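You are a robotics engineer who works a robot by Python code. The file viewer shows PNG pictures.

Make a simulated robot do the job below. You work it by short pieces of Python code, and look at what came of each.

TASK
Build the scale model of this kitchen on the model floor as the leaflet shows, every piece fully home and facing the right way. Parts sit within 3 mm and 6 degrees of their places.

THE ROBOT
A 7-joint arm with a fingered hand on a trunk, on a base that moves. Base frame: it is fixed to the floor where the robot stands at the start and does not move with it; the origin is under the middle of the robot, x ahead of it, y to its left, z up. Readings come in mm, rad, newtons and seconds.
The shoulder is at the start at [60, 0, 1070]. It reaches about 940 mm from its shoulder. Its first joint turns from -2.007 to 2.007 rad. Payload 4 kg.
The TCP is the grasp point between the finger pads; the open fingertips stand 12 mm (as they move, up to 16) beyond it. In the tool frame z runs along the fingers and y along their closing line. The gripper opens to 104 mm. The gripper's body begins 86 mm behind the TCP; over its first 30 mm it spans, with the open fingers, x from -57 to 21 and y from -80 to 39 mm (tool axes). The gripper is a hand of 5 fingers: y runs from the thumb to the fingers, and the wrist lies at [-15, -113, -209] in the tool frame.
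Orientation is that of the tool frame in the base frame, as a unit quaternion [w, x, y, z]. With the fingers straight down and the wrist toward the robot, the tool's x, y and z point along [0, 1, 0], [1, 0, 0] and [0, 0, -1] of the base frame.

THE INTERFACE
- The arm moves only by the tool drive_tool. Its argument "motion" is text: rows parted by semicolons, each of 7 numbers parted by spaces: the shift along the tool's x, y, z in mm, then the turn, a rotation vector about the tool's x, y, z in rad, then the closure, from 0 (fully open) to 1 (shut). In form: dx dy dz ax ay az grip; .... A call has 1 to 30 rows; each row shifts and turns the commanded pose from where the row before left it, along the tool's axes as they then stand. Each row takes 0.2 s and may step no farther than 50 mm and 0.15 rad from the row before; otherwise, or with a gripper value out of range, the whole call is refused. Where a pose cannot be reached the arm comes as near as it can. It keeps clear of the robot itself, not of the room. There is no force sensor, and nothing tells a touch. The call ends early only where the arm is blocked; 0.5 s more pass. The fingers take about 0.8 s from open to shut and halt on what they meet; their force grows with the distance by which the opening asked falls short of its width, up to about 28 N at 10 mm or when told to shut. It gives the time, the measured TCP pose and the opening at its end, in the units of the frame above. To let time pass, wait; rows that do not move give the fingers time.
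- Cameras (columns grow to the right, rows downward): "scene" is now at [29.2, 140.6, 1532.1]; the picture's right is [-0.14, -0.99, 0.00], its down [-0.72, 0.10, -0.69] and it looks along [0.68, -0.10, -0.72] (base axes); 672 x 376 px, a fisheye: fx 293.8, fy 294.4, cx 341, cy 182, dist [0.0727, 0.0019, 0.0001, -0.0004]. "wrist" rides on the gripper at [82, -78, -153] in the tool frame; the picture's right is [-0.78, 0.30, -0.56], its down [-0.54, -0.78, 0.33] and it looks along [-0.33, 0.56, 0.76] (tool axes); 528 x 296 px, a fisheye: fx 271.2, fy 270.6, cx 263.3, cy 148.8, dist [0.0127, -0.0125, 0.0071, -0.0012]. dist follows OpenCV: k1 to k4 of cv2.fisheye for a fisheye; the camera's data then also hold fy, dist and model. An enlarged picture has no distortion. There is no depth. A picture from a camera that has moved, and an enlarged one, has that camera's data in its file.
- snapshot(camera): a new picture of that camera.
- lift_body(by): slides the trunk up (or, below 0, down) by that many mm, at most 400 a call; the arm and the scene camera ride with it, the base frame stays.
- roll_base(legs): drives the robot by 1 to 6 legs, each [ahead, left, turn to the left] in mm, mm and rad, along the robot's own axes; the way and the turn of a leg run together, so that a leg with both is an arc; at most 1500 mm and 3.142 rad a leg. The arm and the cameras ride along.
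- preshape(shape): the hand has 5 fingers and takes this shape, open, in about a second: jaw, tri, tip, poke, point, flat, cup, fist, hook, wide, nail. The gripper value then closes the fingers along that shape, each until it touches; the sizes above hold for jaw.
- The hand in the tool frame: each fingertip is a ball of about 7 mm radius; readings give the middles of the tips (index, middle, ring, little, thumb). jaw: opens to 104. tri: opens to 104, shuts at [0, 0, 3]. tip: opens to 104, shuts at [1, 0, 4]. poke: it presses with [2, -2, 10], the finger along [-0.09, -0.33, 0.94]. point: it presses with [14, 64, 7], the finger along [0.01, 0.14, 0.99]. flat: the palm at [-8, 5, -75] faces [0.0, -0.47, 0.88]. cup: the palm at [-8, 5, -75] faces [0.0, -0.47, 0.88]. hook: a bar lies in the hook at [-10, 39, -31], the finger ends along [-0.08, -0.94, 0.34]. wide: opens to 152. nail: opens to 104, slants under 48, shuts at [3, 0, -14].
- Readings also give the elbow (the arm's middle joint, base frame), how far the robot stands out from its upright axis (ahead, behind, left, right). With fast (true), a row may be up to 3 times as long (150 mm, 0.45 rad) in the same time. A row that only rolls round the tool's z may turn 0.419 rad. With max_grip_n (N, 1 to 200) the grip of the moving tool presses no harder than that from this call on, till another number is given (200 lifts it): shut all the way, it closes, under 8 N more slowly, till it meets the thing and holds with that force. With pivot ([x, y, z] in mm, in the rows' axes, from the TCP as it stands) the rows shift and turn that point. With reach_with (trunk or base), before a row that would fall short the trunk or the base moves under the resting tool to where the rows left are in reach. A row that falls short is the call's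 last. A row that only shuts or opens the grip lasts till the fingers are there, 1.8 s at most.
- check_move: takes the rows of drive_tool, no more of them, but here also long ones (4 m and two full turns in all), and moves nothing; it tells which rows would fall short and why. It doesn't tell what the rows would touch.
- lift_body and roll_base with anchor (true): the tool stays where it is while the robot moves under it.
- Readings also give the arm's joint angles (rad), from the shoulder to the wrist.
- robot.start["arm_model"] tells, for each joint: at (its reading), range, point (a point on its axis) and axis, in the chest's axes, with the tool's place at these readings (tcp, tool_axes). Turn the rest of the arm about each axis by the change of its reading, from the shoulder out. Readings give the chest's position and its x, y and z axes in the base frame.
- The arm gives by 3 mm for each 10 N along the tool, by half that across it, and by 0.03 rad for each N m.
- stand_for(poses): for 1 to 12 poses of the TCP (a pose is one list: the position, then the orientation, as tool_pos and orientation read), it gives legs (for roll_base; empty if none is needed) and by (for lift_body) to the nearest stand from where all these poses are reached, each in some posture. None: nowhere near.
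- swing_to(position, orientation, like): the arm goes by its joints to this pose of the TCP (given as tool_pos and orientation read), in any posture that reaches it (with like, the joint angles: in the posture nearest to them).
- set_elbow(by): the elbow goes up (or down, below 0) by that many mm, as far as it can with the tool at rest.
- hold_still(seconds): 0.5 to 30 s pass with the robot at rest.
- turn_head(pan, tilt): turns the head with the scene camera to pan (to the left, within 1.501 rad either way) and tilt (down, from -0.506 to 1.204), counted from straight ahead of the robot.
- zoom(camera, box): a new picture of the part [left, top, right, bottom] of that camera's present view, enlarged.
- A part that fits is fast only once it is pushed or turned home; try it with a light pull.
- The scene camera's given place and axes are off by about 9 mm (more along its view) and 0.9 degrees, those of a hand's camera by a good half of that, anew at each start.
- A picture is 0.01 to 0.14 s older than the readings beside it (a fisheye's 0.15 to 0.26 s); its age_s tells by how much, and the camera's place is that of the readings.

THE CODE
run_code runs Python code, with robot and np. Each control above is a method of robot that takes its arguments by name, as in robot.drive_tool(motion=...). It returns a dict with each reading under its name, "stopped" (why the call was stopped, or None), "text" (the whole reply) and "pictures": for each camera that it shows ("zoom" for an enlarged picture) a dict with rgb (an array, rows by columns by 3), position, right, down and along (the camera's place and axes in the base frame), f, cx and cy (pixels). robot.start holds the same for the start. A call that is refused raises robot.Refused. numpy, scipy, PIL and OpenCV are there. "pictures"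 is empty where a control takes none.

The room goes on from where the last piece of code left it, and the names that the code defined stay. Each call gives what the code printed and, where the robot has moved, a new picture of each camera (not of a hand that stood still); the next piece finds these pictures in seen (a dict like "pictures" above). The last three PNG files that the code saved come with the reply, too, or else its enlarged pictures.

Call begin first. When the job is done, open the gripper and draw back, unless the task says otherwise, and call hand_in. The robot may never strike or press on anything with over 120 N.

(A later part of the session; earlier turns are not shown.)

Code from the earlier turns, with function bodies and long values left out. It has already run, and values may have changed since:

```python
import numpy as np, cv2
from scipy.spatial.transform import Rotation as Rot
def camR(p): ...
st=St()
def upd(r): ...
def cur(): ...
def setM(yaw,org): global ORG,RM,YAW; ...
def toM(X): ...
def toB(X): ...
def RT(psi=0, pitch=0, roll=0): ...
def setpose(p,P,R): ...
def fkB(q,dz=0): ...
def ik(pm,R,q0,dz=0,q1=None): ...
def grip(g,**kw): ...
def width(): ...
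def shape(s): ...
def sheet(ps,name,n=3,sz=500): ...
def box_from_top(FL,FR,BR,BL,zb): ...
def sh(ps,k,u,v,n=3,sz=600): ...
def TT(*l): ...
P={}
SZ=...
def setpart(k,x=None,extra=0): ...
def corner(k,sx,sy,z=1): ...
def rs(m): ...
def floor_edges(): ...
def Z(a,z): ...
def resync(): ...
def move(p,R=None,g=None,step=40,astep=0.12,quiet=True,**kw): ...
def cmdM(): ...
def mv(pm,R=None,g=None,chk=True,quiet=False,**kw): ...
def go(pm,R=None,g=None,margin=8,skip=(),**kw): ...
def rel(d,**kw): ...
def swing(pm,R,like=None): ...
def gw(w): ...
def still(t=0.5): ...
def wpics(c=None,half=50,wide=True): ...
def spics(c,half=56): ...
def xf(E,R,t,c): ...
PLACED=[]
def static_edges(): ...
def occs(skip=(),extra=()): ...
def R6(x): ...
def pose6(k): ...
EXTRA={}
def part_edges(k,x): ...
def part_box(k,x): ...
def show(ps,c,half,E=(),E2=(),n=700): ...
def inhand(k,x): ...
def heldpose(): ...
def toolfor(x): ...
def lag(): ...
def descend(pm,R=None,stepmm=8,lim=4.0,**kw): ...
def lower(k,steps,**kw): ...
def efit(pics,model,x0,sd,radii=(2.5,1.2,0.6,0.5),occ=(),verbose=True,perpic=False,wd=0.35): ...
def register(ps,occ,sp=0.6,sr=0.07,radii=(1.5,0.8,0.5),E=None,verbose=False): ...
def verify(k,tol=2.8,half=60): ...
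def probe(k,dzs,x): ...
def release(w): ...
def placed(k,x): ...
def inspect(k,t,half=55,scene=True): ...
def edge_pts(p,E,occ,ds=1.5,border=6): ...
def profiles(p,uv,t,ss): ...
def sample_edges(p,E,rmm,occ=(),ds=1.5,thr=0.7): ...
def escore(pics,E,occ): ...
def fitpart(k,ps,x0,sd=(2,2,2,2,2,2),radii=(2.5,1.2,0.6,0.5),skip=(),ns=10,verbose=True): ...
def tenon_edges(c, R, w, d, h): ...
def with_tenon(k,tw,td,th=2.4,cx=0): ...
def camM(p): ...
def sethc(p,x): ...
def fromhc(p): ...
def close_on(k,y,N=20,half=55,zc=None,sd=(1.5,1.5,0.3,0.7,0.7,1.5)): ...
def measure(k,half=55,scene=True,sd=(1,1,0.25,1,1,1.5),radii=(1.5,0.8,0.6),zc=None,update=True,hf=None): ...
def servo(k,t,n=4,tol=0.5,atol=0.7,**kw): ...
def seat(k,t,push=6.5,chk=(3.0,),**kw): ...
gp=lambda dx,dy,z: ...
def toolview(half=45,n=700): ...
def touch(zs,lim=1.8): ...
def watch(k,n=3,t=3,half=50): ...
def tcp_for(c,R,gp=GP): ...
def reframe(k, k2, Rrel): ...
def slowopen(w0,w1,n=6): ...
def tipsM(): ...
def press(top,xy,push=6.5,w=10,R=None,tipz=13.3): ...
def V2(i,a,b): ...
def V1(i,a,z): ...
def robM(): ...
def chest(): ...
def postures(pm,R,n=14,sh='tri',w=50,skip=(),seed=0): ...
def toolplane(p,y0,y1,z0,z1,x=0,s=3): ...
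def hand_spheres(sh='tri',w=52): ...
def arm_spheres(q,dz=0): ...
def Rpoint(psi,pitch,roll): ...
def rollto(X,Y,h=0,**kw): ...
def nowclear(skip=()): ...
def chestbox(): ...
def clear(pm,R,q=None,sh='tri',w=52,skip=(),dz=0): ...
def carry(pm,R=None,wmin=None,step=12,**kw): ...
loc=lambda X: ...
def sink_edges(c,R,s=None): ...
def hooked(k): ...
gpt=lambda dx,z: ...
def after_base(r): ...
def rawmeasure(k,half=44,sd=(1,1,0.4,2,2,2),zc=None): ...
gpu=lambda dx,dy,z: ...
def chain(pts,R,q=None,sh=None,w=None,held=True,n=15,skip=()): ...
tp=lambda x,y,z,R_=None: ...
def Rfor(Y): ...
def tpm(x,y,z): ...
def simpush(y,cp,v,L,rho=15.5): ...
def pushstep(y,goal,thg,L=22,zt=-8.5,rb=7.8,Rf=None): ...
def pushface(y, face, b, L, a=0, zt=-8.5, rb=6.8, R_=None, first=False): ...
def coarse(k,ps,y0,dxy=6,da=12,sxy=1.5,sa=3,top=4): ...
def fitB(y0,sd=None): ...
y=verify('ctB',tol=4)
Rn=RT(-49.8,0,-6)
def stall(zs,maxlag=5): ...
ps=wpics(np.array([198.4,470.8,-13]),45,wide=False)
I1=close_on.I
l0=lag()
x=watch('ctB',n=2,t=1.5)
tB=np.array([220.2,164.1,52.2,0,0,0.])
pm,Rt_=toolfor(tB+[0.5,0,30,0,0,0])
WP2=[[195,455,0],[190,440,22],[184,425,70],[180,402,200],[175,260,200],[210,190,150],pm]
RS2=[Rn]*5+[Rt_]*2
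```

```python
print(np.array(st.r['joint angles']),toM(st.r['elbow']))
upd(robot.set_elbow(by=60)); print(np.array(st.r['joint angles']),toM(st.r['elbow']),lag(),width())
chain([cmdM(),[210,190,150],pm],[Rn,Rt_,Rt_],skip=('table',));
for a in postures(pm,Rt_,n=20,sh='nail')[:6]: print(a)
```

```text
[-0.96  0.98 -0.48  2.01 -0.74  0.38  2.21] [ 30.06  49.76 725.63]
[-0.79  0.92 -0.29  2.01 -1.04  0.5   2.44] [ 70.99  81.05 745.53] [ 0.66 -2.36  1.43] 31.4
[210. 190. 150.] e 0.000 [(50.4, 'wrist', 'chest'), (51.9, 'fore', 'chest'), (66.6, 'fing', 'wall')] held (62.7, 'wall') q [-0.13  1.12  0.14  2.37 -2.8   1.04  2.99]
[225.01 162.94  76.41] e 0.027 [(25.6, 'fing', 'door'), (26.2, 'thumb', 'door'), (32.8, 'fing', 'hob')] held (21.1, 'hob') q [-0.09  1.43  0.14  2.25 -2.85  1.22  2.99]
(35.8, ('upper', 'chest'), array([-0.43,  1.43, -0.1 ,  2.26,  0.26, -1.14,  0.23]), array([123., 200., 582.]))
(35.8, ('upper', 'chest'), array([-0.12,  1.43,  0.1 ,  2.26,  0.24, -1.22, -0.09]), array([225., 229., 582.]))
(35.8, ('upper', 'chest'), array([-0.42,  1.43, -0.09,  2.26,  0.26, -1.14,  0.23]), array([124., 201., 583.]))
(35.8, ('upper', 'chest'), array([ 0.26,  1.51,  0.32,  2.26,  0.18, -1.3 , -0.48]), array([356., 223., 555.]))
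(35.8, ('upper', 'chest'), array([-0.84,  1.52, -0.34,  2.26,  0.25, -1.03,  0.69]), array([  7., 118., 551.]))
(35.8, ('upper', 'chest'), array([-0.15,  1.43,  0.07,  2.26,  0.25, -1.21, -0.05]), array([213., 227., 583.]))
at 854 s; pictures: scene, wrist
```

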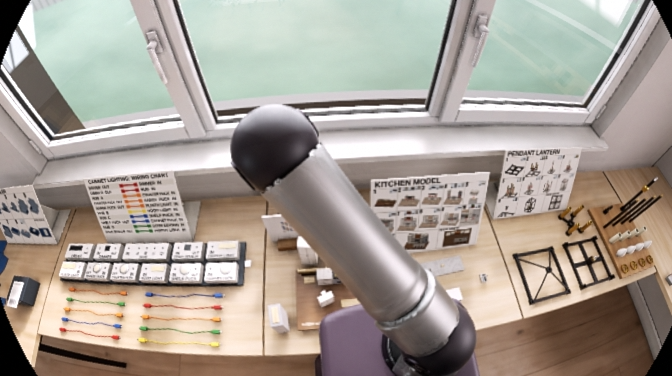

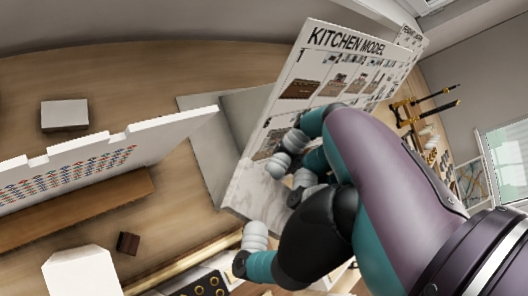

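```python
hp0=heldpose(); print(robM())
rollto(170,-390,0,anchor=True); print(np.array(st.r['joint angles']),nowclear())
after_base(robot.lift_body(by=-170,anchor=True)); print(np.array(st.r['joint angles']),nowclear(),width())
x=rawmeasure('ctB',half=48); inhand('ctB',x-np.r_[lag(),0,0,0]); pm,Rt_=toolfor(tB+[0.5,0,30,0,0,0]); rawmeasure.I.save('a.png')
chain([cmdM(),[210,190,150],pm],[st.cmd[1],Rt_,Rt_],skip=('table',));
```

```text
[ 266.23 -176.38    0.05]
base [ 173.74 -389.84    0.22] chest [ 172.89 -387.55  531.93] tcp [177.5  257.99 201.93] w 31.4
[-0.26  1.11 -0.14  1.38 -0.92  0.62  1.81] [(69.1, 'fing', 'wall'), (88.0, 'fing', 'leaflet'), (97.8, 'thumb', 'pantry')]
base [ 173.89 -389.67    0.22] chest [ 172.66 -386.46  363.83] tcp [175.55 257.26 202.63] w 31.4
[-0.19  0.76 -0.04  1.43 -0.81  0.85  1.52] [(70.0, 'fing', 'wall'), (90.0, 'fing', 'leaflet'), (97.2, 'thumb', 'pantry')] 31.4
fit ctB [175.29 260.66 209.07  -1.69  -1.26 -49.94] n 94 med 0.02 score 2.58
[210. 190. 150.] e 0.000 [(70.0, 'fing', 'wall'), (90.2, 'fing', 'leaflet'), (95.5, 'thumb', 'hob')] held (67.0, 'wall') q [ 0.32  0.64  0.29  1.93 -2.16  0.17  1.94]
[223.33 162.31  75.64] e 0.000 [(25.0, 'fing', 'door'), (25.4, 'thumb', 'door'), (31.2, 'fing', 'hob')] held (21.1, 'hob') q [ 0.57  0.88  0.52  1.99 -2.53  0.42  2.1 ]
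at 862 s; pictures: scene, wrist, a.png
```

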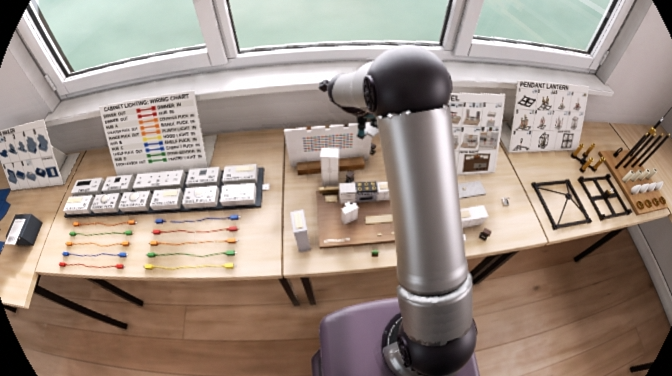

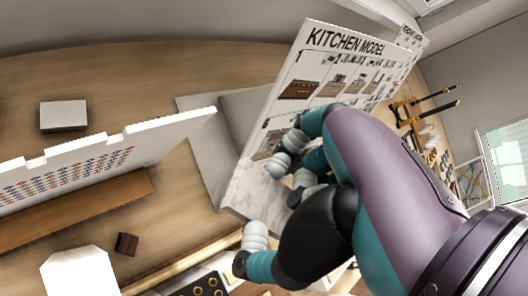

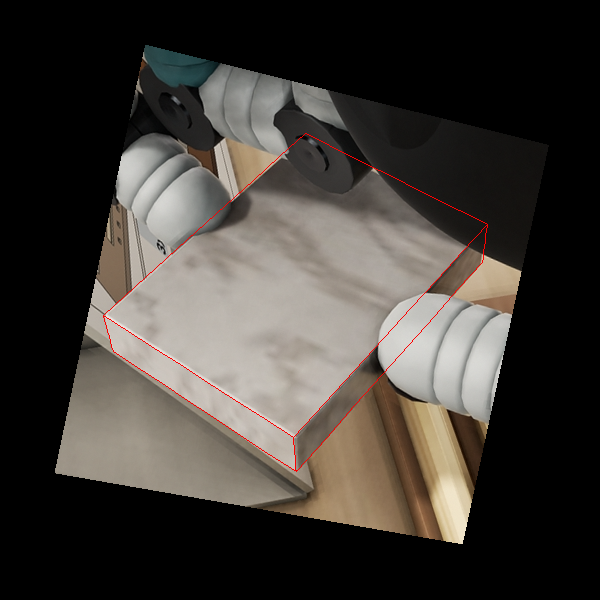

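```python
rollto(173,-440,0.2,anchor=True)
x=rawmeasure('ctB',half=48); inhand('ctB',x-np.r_[lag(),0,0,0]); pm,Rt_=toolfor(tB+[0.5,0,25,0,0,0])
chain([cmdM(),[210,190,150],pm],[st.cmd[1],Rt_,Rt_],skip=('table',));
carry([210,190,150],Rt_,quiet=True); carry(pm,Rt_); still()
x=servo('ctB',tB+[0.5,0,9,0,0,0],half=48,scene=True,sd=(1,1,0.4,1.5,1.5,1.5))
```

```text
base [ 171.26 -438.18    0.33] chest [ 170.72 -436.28  362.03] tcp [175.45 260.8  201.73] w 31.4
fit ctB [173.88 262.38 207.8   -1.83  -1.34 -49.75] n 94 med 0.02 score 2.70
[210. 190. 150.] e 0.000 [(67.0, 'fing', 'wall'), (87.9, 'fing', 'leaflet'), (95.4, 'thumb', 'hob')] held (65.2, 'wall') q [ 0.06  0.71 -0.03  1.75 -1.17  0.    1.07]
[222.77 164.47  71.09] e 0.000 [(20.4, 'thumb', 'door'), (20.8, 'fing', 'door'), (27.6, 'thumb', 'hob')] held (16.2, 'hob') q [-0.24  0.93 -0.46  1.81 -0.78 -0.34  0.9 ]
at [224.7 165.3  71.2] err [2.  0.8 0.1] rot [ 0.2 -0.  -0.1] w 31.4 q [-0.28  0.95 -0.5   1.81 -0.8  -0.37  0.95]
meas [221.31 163.43  60.37  -0.32  -0.31  -0.36] moved in hand [ 0.1  -0.16 -0.08 -0.43 -0.41 -0.2 ] n 93 med 0.03
   err [ 0.61 -0.67 -0.83 -0.32 -0.31 -0.36] lag [ 1.33 -0.8  -1.36]
meas [222.16 162.52  59.43   0.38  -0.07   0.18] moved in hand [ 0.17  0.28 -0.34  0.34  0.01  0.18] n 94 med 0.02
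   err [ 1.46 -1.58 -1.77  0.38 -0.07  0.18] lag [ 1.96 -0.37 -0.58]
meas [219.99 163.92  61.29   0.41  -0.1    0.21] moved in hand [-0.05 -0.08  0.19  0.06 -0.05  0.  ] n 95 med 0.01
   err [-0.71 -0.18  0.09  0.41 -0.1   0.21] lag [ 0.97 -1.65 -1.51]
meas [220.54 163.18  61.54  -0.39  -0.23   0.2 ] moved in hand [-0.05 -0.07  0.09 -0.15 -0.05 -0.05] n 95 med 0.01
   err [-0.16 -0.92  0.34 -0.39 -0.23  0.2 ] lag [ 1.8  -2.2  -0.74]
at 876 s; pictures: scene, wrist, a.png
```

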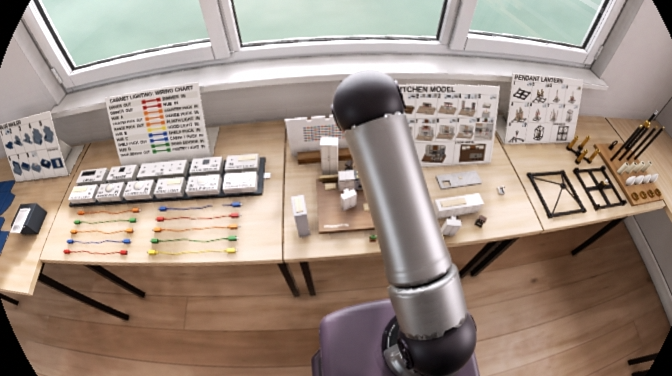

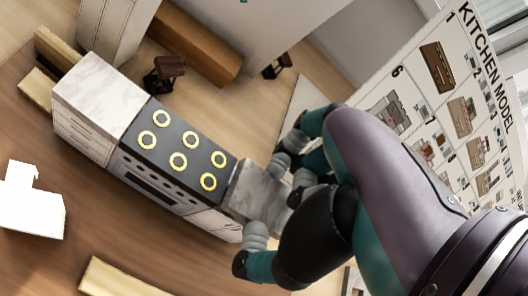

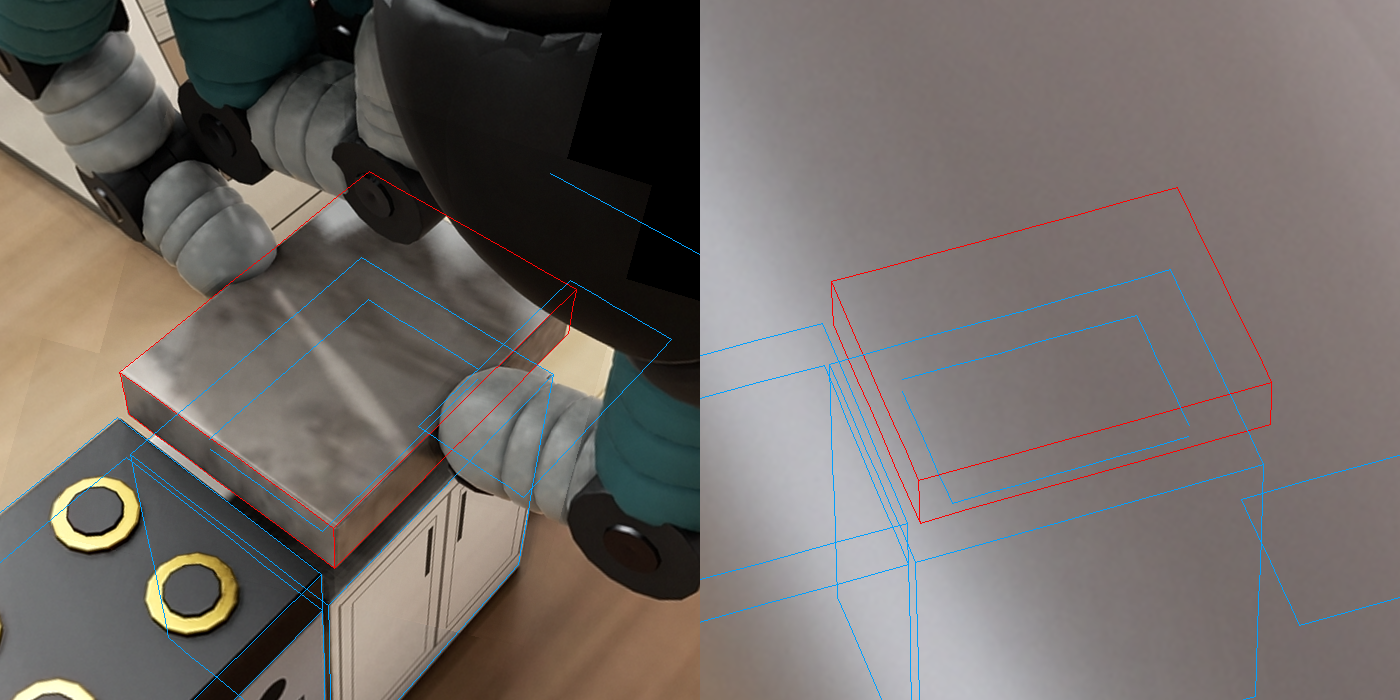

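```python
kw=dict(half=48,scene=False,sd=(1,1,0.5,1.5,1.5,1.5))
rel([0,0.8,-4.3],step=1.5,quiet=True,chk=False); still(); x=measure('ctB',**kw); e=x-tB; print(e,lag())
d=np.r_[-(e[:2]-[0.2,0])*0.7*(abs(e[:2]-[0.2,0])>0.5),-(e[2]-1.5)]
rel(d*[1,1,0.3],step=1.5,quiet=True,chk=False); rel(d*[0,0,0.7],step=1.5,quiet=True,chk=False); still(); x=measure('ctB',**kw); print(x-tB,lag(),width())
```

```text
meas [220.19 163.42  58.08  -0.33   0.08   0.23] moved in hand [-0.05  0.   -0.03  0.07  0.22  0.04] n 74 med 0.01
[-0.01 -0.68  5.88 -0.33  0.08  0.23] [ 1.93 -2.11 -0.44]
meas [220.52 165.2   54.64  -0.36  -1.18   0.4 ] moved in hand [ 0.61  0.51 -0.3  -0.11 -1.18  0.21] n 55 med 0.02
[ 0.32  1.1   2.44 -0.36 -1.18  0.4 ] [ 0.93 -0.88  1.84] 31.5
at 879 s; pictures: scene, wrist, a.png
```

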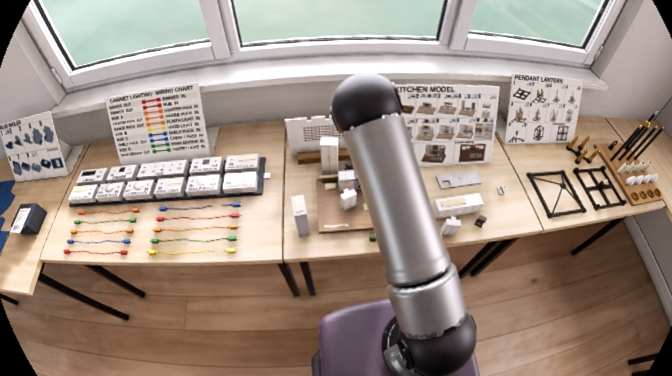

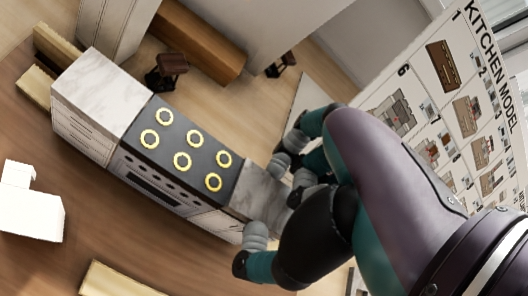

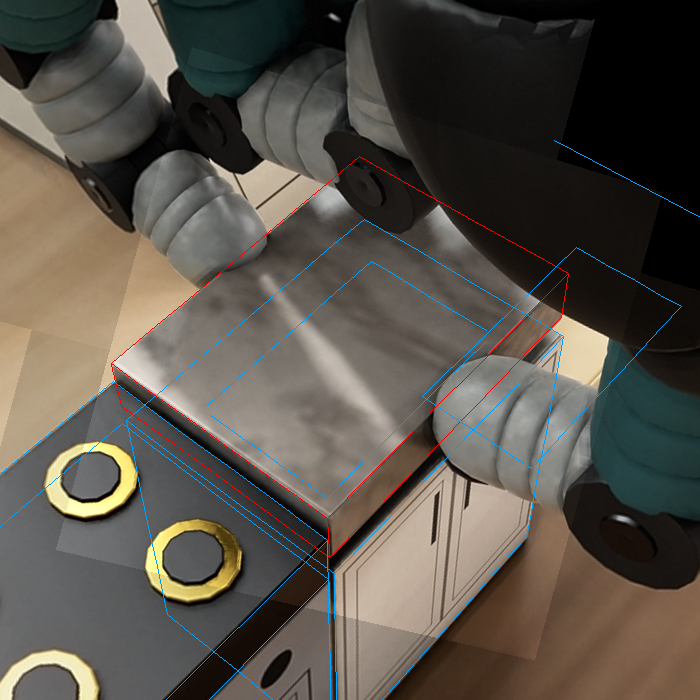

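```python
rel([0,-0.9,-0.6],step=1,quiet=True,chk=False); still(); x=measure('ctB',**kw); print(x-tB,lag())
slowopen(30,46,n=6); st.hold=None
rel([0,0,30],step=6,quiet=True,chk=False)
x=inspect('ctB',tB+[0,0,1.8,0,0,0],half=48,scene=False)
```

```text
meas [222.33 165.49  50.73   0.23  -1.88   0.32] moved in hand [ 0.14  0.18 -0.45  0.63 -0.85 -0.1 ] n 49 med 0.01
[ 2.13  1.39 -1.47  0.23 -1.88  0.32] [ 1.72 -0.91 -0.26]
fit ctB [221.27 164.92  50.87  -1.3    0.04   0.64] n 225 med 0.03 score 3.05
   off [ 1.07  0.82 -3.13 -1.3   0.04  0.64]
at 885 s; pictures: scene, wrist, a.png
```

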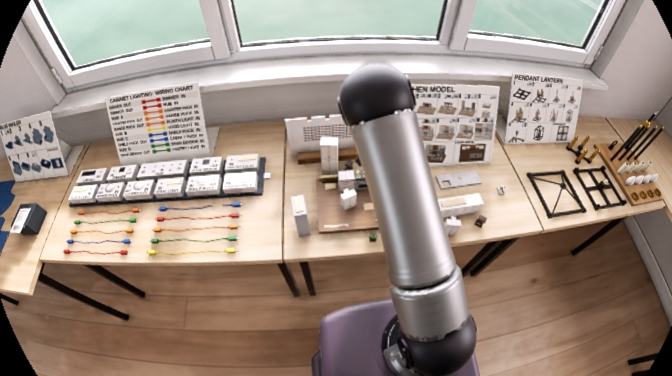

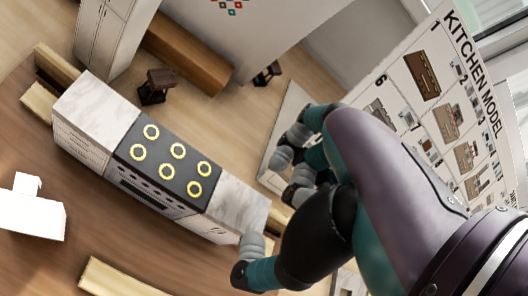

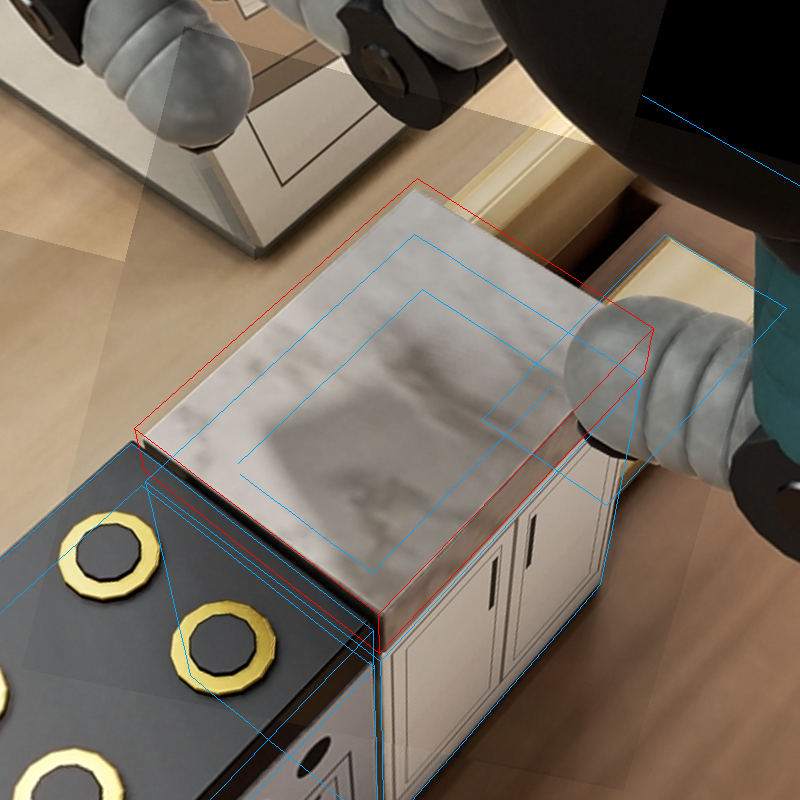

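```python
placed('ctB',tB); EXTRA.pop('door',None)
rel([0,0,25],quiet=True); shape('tri'); grip(gw(10)); still(); R0=RT(0,0,0)
go([220.2,164.1,100],R0,quiet=True)
press(61.1,[220.2,164.1],R=R0)
rel([-10,0,35],quiet=True); grip(gw(70)); still()
PLACED.remove('ctB'); x=inspect('ctB',tB,half=48,scene=False); PLACED.append('ctB')
```

```text
press: free lag 0.5 (top, lag) [[61.4, 1.3], [61.0, 3.4], [60.8, 6.2]]
fit ctB [220.84 164.43  51.47  -0.15  -0.95   0.6 ] n 178 med 0.03 score 2.46
   off [ 0.64  0.33 -0.73 -0.15 -0.95  0.6 ]
at 898 s; pictures: scene, wrist, a.png
```

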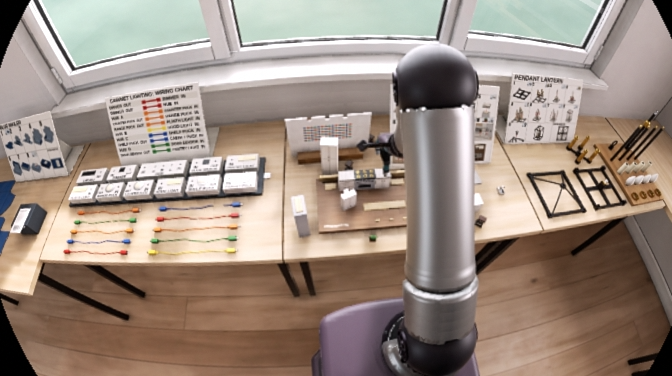

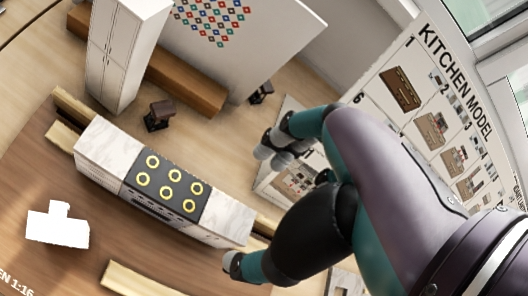

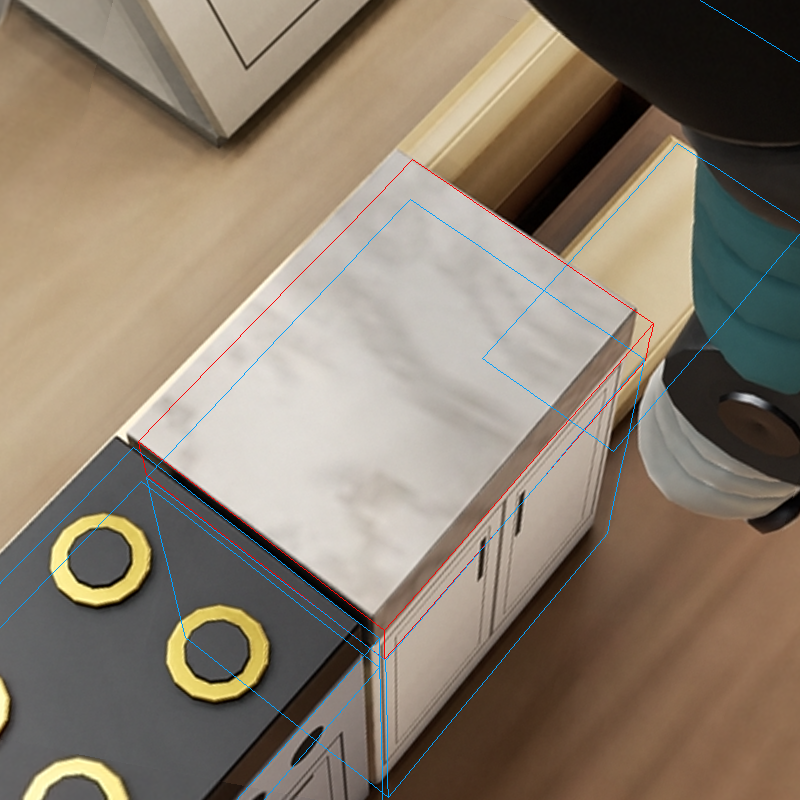

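```python
_reg0=register
def register(ps,occ,sp=0.9,sr=0.1,radii=(1.5,0.8,0.5),E=None,verbose=False,ns=6):
    E0=static_edges() if E is None else E; C=toM(ps[0]['position']); mod=lambda x:xf(E0,Rot.from_rotvec(np.radians(x[3:])).as_matrix(),x[:3],C)
    rng=np.random.default_rng(0); best=None; sd=np.array([sp]*3+[sr]*3)
    for i in range(ns):
        x0=np.zeros(6) if i<2 else np.r_[rng.normal(size=3)*sp*1.5,0,0,0]
        x=efit(ps,mod,x0,sd*1.5,radii=radii if i!=1 else (radii[0]*2.2,)+tuple(radii),occ=occ,verbose=False); s,n=escore(ps,mod(x),occ); s-=0.003*((x/sd)**2).sum()
        if best is None or s>best[0]: best=(s,x)
        if i==1 and abs(s-s0)<0.02*s and np.linalg.norm(x[:3]-xa[:3])<0.5 and efit.med<0.09: break
        s0,xa=s,x
    x=efit(ps,mod,best[1],sd,radii=radii[-1:],occ=occ,verbose=False); register.x=x; register.s=best[0]
    Rm=Rot.from_rotvec(np.radians(x[3:])).as_matrix()
    if verbose or np.linalg.norm(x[:3])>4*sp or len(efit.r)<40: print('reg',x,'n',len(efit.r),'med %.2f'%efit.med,'score %.2f'%best[0])
    Cn=Rm.T@(-x[:3])+C
    return [setpose(p,toB(Cn),RM@Rm.T@RM.T@camR(p)) for p in ps]
import time; t0=time.time()
PLACED.remove('ctB'); x=inspect('ctB',tB,half=48,scene=False); PLACED.append('ctB'); print(register.x,register.s,time.time()-t0)
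```

```text
reg [ 1.45  3.87  0.71 -0.35  0.5   0.06] n 937 med 0.14 score 3.08
fit ctB [219.19 163.21  55.32  -0.36   0.84   0.9 ] n 313 med 0.08 score 3.39
   off [-1.01 -0.89  3.12 -0.36  0.84  0.9 ]
[ 1.45  3.87  0.71 -0.35  0.5   0.06] 3.0848789454105114 18.016639947891235
at 898 s; pictures: a.png
```

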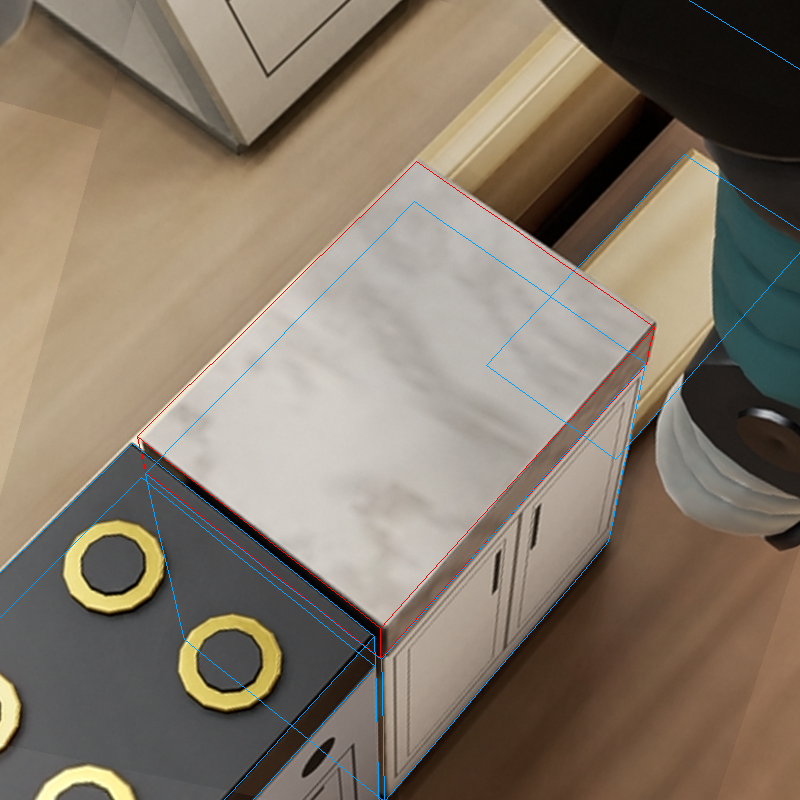

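```python
ims=[]
for p,R_ in (([215,150,135],RT(0,0,0)),([230,120,130],RT(10,15,-10))):
    go(p,R_,quiet=True); still(1.0)
    PLACED.remove('ctB'); pw=register(wpics(np.array([220,164,56.]),48),occs(),verbose=True); x=fitpart('ctB',pw,tB,(1,1,1,1,1,1),(1.2,0.6,0.5),ns=4); PLACED.append('ctB'); print(x-tB)
    ims.append(show(pw,np.array([170,150,30.]),130,part_edges('ctB',tB),static_edges(),800))
sheet(ims,'a.png',2,800)
```

```text
reg [ 3.52  3.39 -0.03 -0.57  0.44  0.08] n 960 med 0.17 score 3.00
fit ctB [220.24 163.79  52.99  -0.33  -0.64   0.62] n 310 med 0.04 score 3.55
[ 0.04 -0.31  0.79 -0.33 -0.64  0.62]
reg [ 0.56  2.23  0.78 -0.32  0.1  -0.13] n 988 med 0.21 score 3.08
fit ctB [220.28 164.28  52.13  -0.16  -0.21   0.83] n 310 med 0.03 score 3.68
[ 0.08  0.18 -0.07 -0.16 -0.21  0.83]
at 902 s; pictures: scene, wrist, a.png
```

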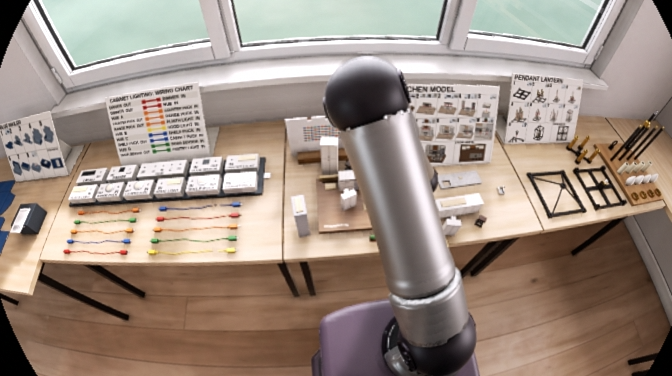

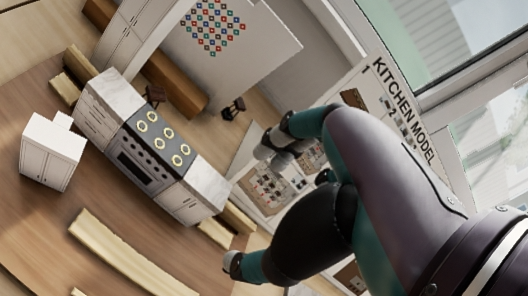

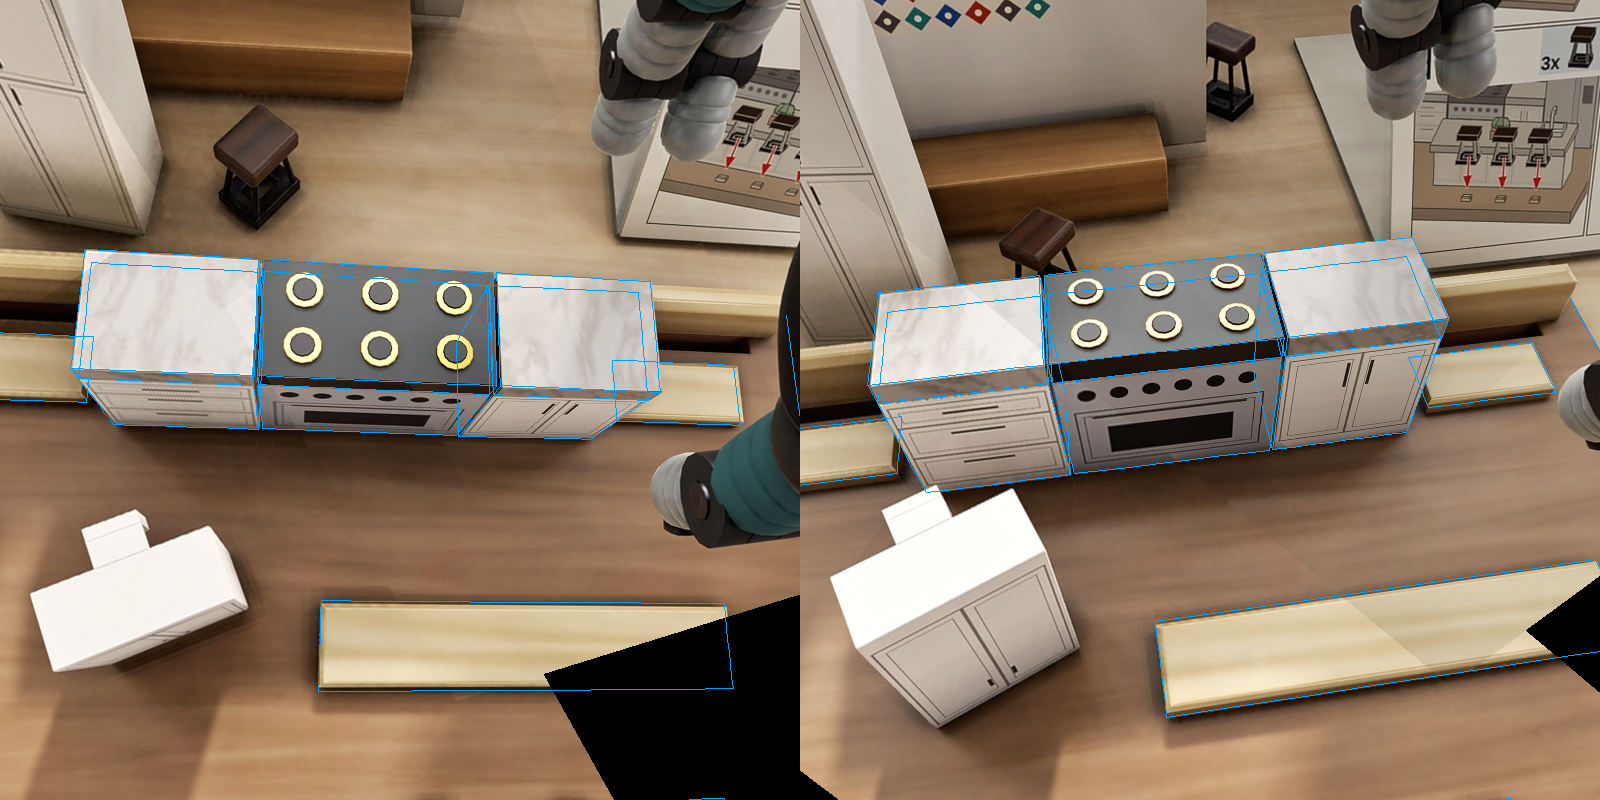

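```python
k='pantry'; u=P[k]; Rk=RT(u[3],0,0); grip(gw(58)); still()
print(clear([u[0],u[1],u[2]+u[6]-10],Rk,None,'tri',56,skip=(k,))[:3])
go([200,130,200],RT(0,0,0),quiet=True); go([u[0],u[1]-20,200],Rk,quiet=True); go([u[0],u[1],u[2]+u[6]+25],Rk)
y=verify(k,tol=5); verify.I.save('a.png'); print(nowclear())
```

```text
[(31.3, 'fing', 'wall'), (58.0, 'palm', 'wall'), (58.5, 'curl', 'wall')]
at [ 51.6 248.7 162.3] err [1.  0.5 0.5] rot [-0.3 -0.   0.2] w 57.6 q [-0.74  1.01 -0.83  1.45 -2.1  -0.42  2.81]
fit pantry [ 52.42 246.72 -17.83   0.     0.    -7.52] n 258 med 0.14 score 3.07
[(20.8, 'thumb', 'pantry'), (21.0, 'fing', 'pantry'), (37.9, 'fing', 'wall')]
at 908 s; pictures: scene, wrist, a.png
```

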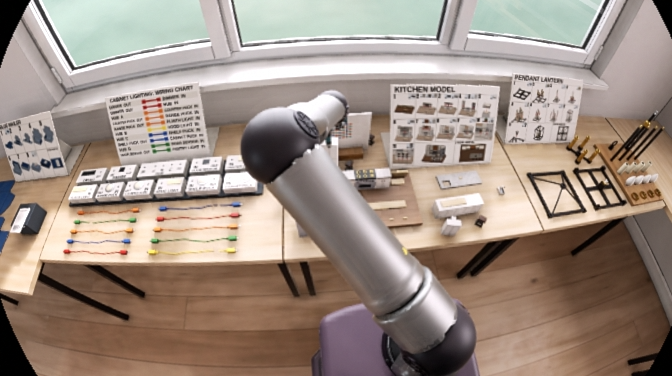

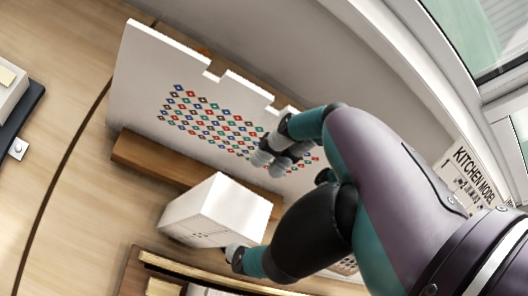

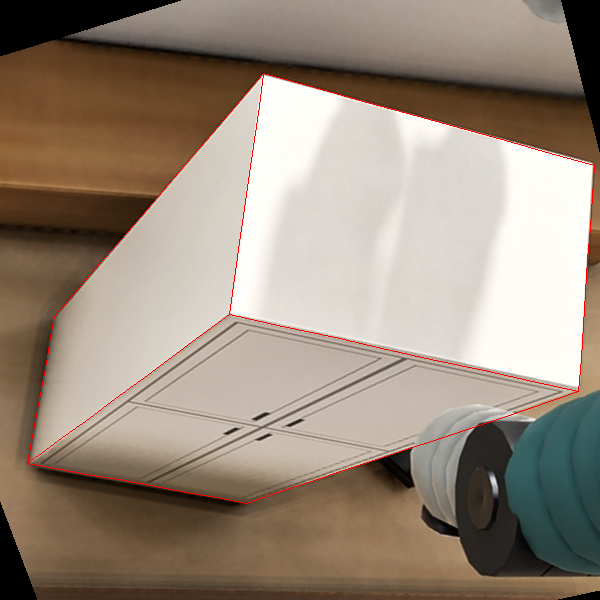

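```python
setpart(k,np.r_[y[:2],-18,y[5],SZ[k]])
go([70,200,300],Rk,quiet=True)
after_base(robot.lift_body(by=-120,anchor=True)); print(np.array(st.r['joint angles']),st.r.get('stopped'))
for pm in ([70,200,300],[52,247,127],[47,164,147]):
    print(pm); 
    q,e=ik(pm,Rk,np.array([-0.2,0.7,0,1.4,0,0.4,0])); print(q,e)
```

```text
base [ 171.29 -438.09    0.33] chest [ 172.12 -436.86  242.13] tcp [ 71.16 199.75 298.73] w 57.6
[-0.99  0.7  -1.33  1.37 -2.35 -0.93  2.96] None
[70, 200, 300]
[-0.35  0.38 -0.18  1.36 -0.17  0.79  0.4 ] 1.0900200405226274e-05
[52, 247, 127]
[-0.44  0.71 -0.33  1.41 -0.04  0.44  0.41] 1.3815190661225019e-05
[47, 164, 147]
[-0.61  0.5  -0.43  1.71 -0.12  0.37  0.52] 2.4799540367166944e-05
at 912 s; pictures: scene, wrist
```

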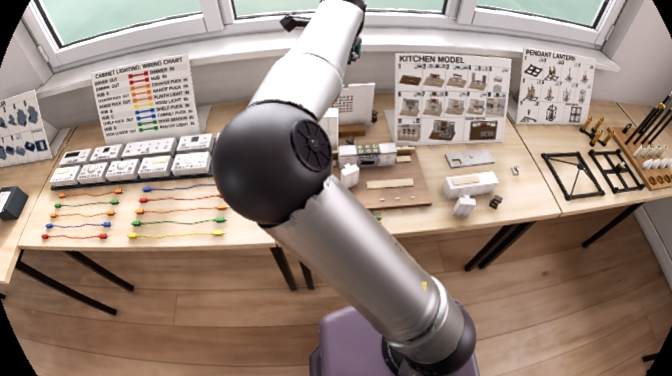

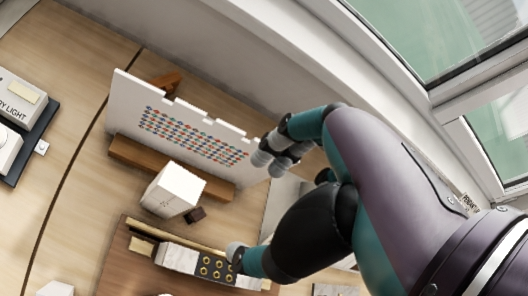

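```python
def jpath(q1,n=25,sh=None):
    q0=np.array(st.r['joint angles']); wo=[]
    for t in np.linspace(0,1,n):
        q=q0+(np.array(q1)-q0)*t; p,R_,_=fkB(q); wo.append(clear(toM(p),R_,q,sh or st.sh,width())[0]+(toM(p).round(),))
    return min(wo,key=lambda a:a[0])
pm=[70,170,370]; q,e=ik(pm,Rk,np.array([-0.35,0.38,-0.18,1.36,-0.17,0.79,0.4])); print(q,e,jpath(q))
swing(pm,Rk,like=q); u=P[k]
go([u[0],u[1],u[2]+u[6]+25],Rk); y=verify(k,tol=4); verify.I.save('a.png')
```

```text
[-0.36  0.28 -0.18  1.3  -0.18  0.96  0.39] 2.4306701754630032e-06 (151.8, 'fing', 'pantry', array([ 73., 199., 300.]))
swung [ 70.19 169.51 369.43] [-0.34  0.27 -0.15  1.3  -0.2   0.96  0.4 ] [ 143.37 -288.8   581.43]
at [ 51.1 247.2 162.4] err [-1.3  0.4  0.6] rot [-0.1 -0.1  0. ] w 57.6 q [-0.35  0.64 -0.18  1.38 -0.22  0.52  0.52]
fit pantry [ 51.99 247.26 -16.64   0.     0.    -5.83] n 255 med 0.11 score 2.84
at 918 s; pictures: scene, wrist, a.png
```

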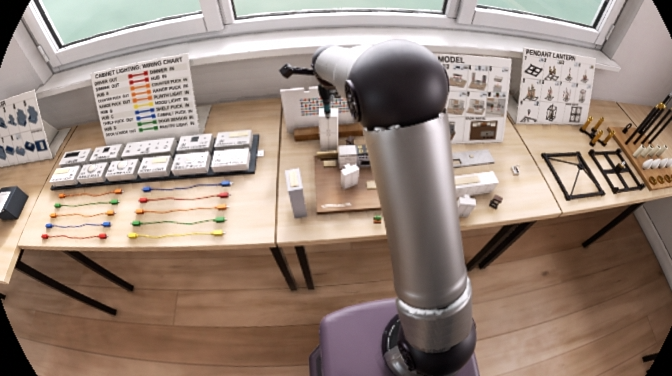

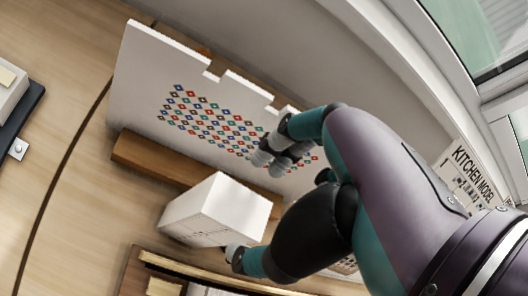

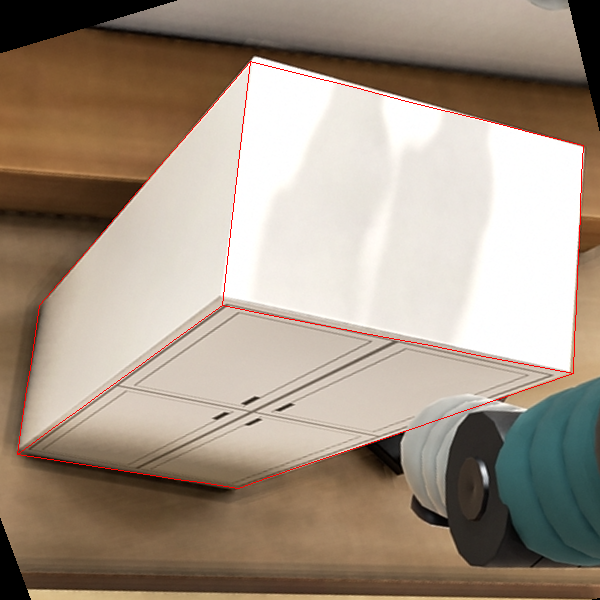

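```python
def fitfull(k,ps,y0,sd=(2,2,1,0.5,0.5,1.5),ns=10):
    y=fitpart(k,ps,y0,sd,ns=ns); return y,y[:3]+R6(y)@[0,0,SZ[k][2]]
y,tc=fitfull(k,verify.ps,np.r_[y[:5],-7.2]); print(tc)
Rk=RT(y[5],0,0); pg=np.r_[tc[:2],tc[2]-10]; l=lag(); pg[:2]-=0.5*l[:2]
mv(np.r_[pg[:2],tc[2]+18],Rk,quiet=True); descend(pg,Rk); print(tipsM()[[0,1,4]])
x=close_on(k,y,N=20,half=70,zc=100,sd=(1.5,1.5,0.6,0.7,0.7,1.5)); close_on.I.save('a.png'); print(lag())
```

```text
fit pantry [ 52.38 247.62 -17.82  -0.26  -0.03  -7.34] n 262 med 0.05 score 3.32
[ 52.38 248.31 136.98]
down at [ 52.9  248.23 126.43] lag [-0.45  0.36 -0.55]
[[ 49.18 285.56 121.66]
 [ 65.95 282.68 122.69]
 [ 48.26 211.62 123.69]]
w 27.1 [[9.6, 20.0, 3.9], [-8.9, 20.8, 4.7], [-25.3, -6.0, -64.4], [-36.2, -7.0, -68.6], [0.1, -25.0, 2.2]]
fit pantry [ 52.06 247.24 -18.03   0.83  -0.02  -7.43] n 230 med 0.04 score 3.25
[0.1  0.12 0.45]
at 924 s; pictures: scene, wrist, a.png
```

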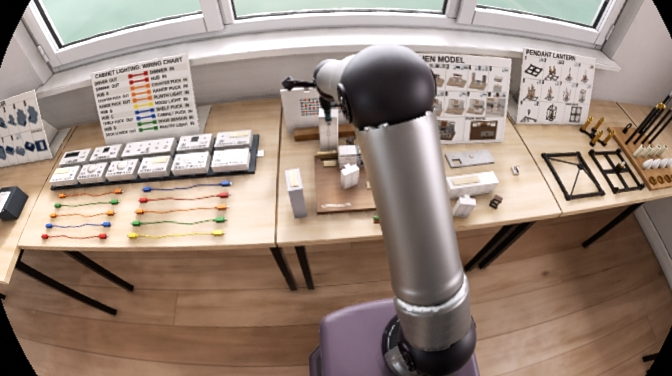

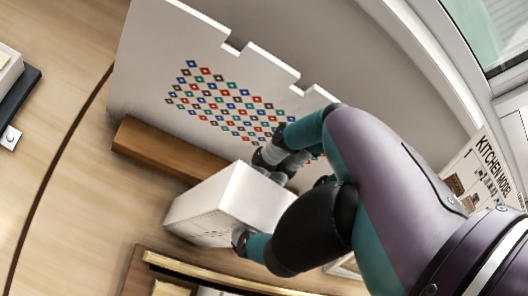

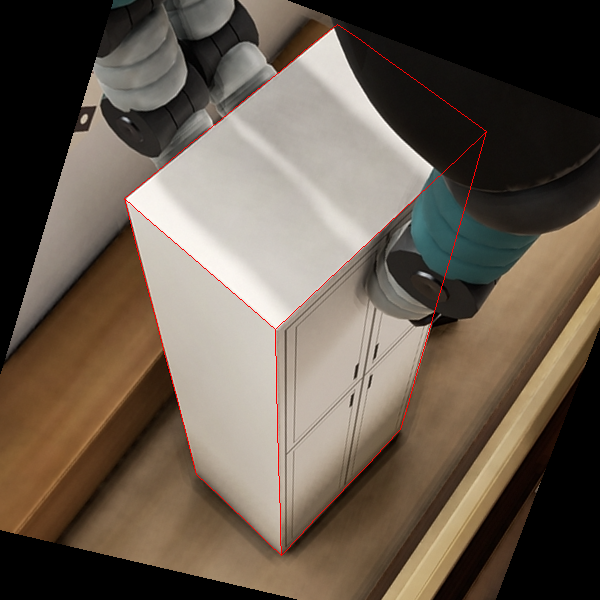

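```python
rel([0,0,12],step=4,quiet=True,chk=False); still(); x=rawmeasure(k,half=70,zc=100,sd=(2,3,0.4,1.5,1,1)); print(width(),heldpose())
rel([0,0,78],step=15,quiet=True); still(); x=rawmeasure(k,half=70,zc=100,sd=(2,3,0.4,1.5,1,1)); inhand(k,x-np.r_[lag(),0,0,0]); print(width())
tP=np.array([47.4,164.05,0.2,0,0,0]); pm,R_=toolfor(tP+[-5,0,72,0,0,0]); carry(pm,R_,step=12); still()
kw=dict(half=70,zc=90,scene=2,sd=(1.5,1.5,0.4,0.8,0.8,1),hf=100)
x=measure(k,**kw); print(width())
```

```text
fit pantry [ 51.01 246.77  -4.8    0.68  -0.1   -6.62] n 191 med 0.07 score 2.15
27.3 [ 52.06 247.24  -6.03   0.83  -0.02  -7.43]
fit pantry [ 56.52 247.41  73.49   0.52  -1.58  -7.24] n 229 med 0.04 score 3.26
27.3
at [ 42.1 165.2 214.2] err [-1.8 -0.9 -1.6] rot [-0.  -0.1  0.2] w 26.8 q [-0.32  0.37 -0.1   1.63 -0.18  0.53  0.38]
meas [ 39.36 161.42  69.32  -0.03   0.63   0.98] moved in hand [-1.47 -0.65  0.09 -0.29  0.65  1.29] n 656 med 0.07
26.8
at 931 s; pictures: scene, wrist, a.png
```

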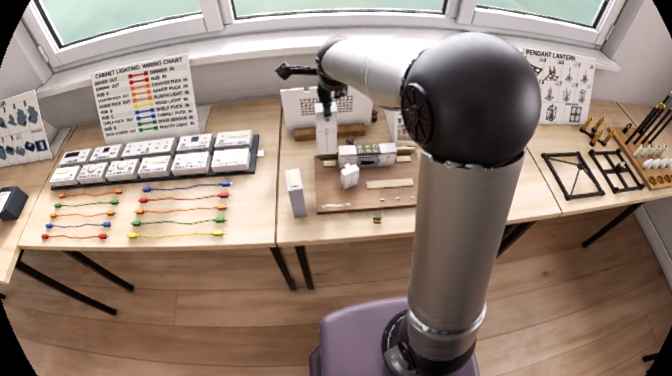

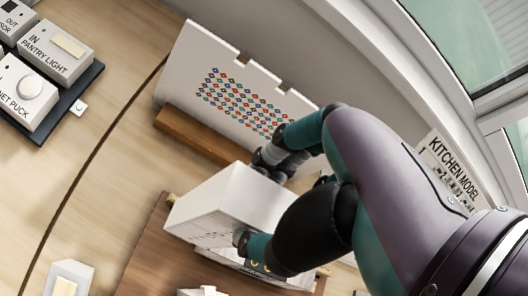

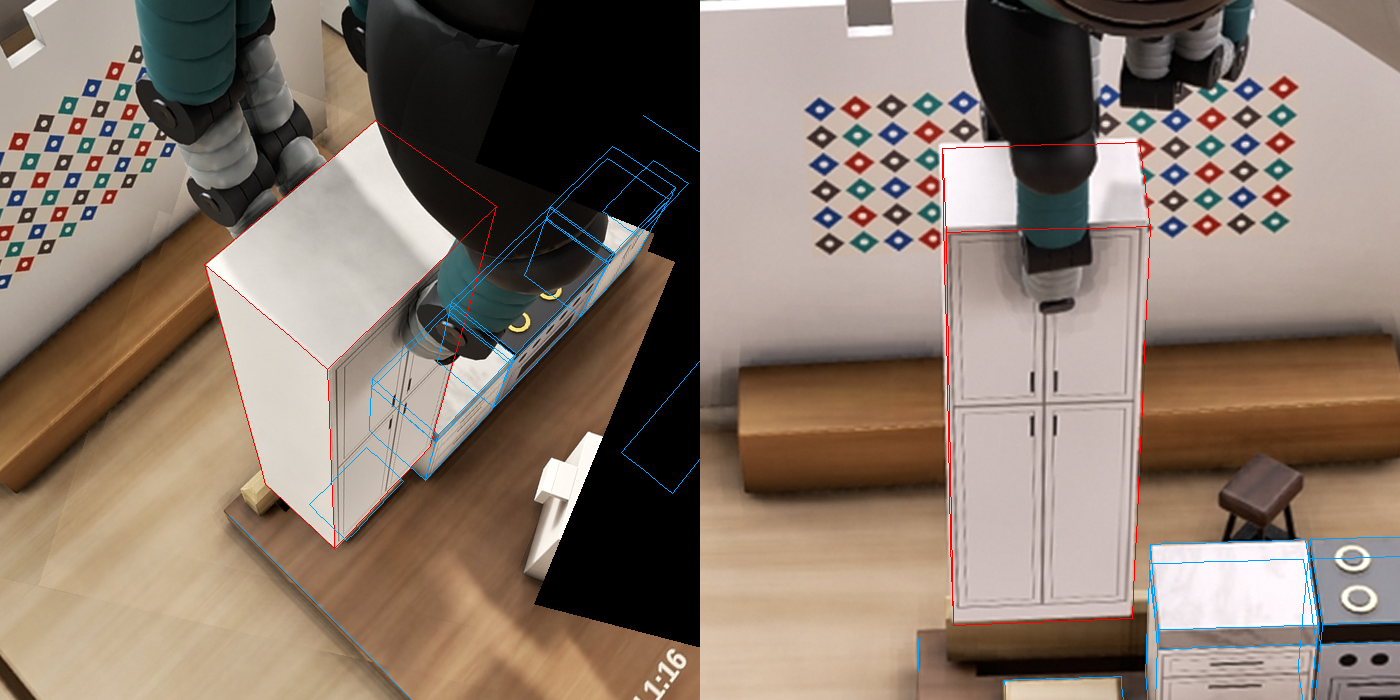

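```python
inhand(k,x-np.r_[lag()*0.5,0,0,0])
pm,R_=toolfor(tP+[-4,0,60,0,0,0]); mv(pm,R_,step=5,astep=0.02,quiet=True); pm,R_=toolfor(tP+[-4,0,14,0,0,0]); descend(pm,R_,stepmm=12)
kw['zc']=70; x=measure(k,**kw); hp=heldpose(); inhand(k,hp+(x-hp)*0.8)
x=servo(k,tP+[-0.8,0,10,0,0,0],n=3,tol=0.6,atol=0.5,**kw)
```

```text
down at [ 46.73 166.74 161.13] lag [ 0.71 -1.31  0.77]
meas [ 43.35 162.83  18.17  -0.12  -0.21  -1.26] moved in hand [-0.92 -0.35  2.21  0.44 -0.26 -1.14] n 651 med 0.11
meas [ 46.24 165.09   9.19  -0.05   0.25  -0.43] moved in hand [ 0.17  0.05 -0.7  -0.17  0.11 -0.01] n 668 med 0.11
   err [-0.36  1.04 -1.01 -0.05  0.25 -0.43] lag [-0.29  0.24  1.25]
meas [ 46.19 163.45  11.45   0.12   0.15  -0.49] moved in hand [-0.17 -0.39  1.51  0.23 -0.05 -0.56] n 660 med 0.13
   err [-0.41 -0.6   1.25  0.12  0.15 -0.49] lag [0.6  0.91 1.43]
meas [ 46.57 163.24  10.34   0.13  -0.35   0.13] moved in hand [-0.22  0.07  0.16  0.05  0.08  0.1 ] n 665 med 0.13
   err [-0.03 -0.81  0.14  0.13 -0.35  0.13] lag [-0.07 -0.7   0.01]
at 939 s; pictures: scene, wrist, a.png
```

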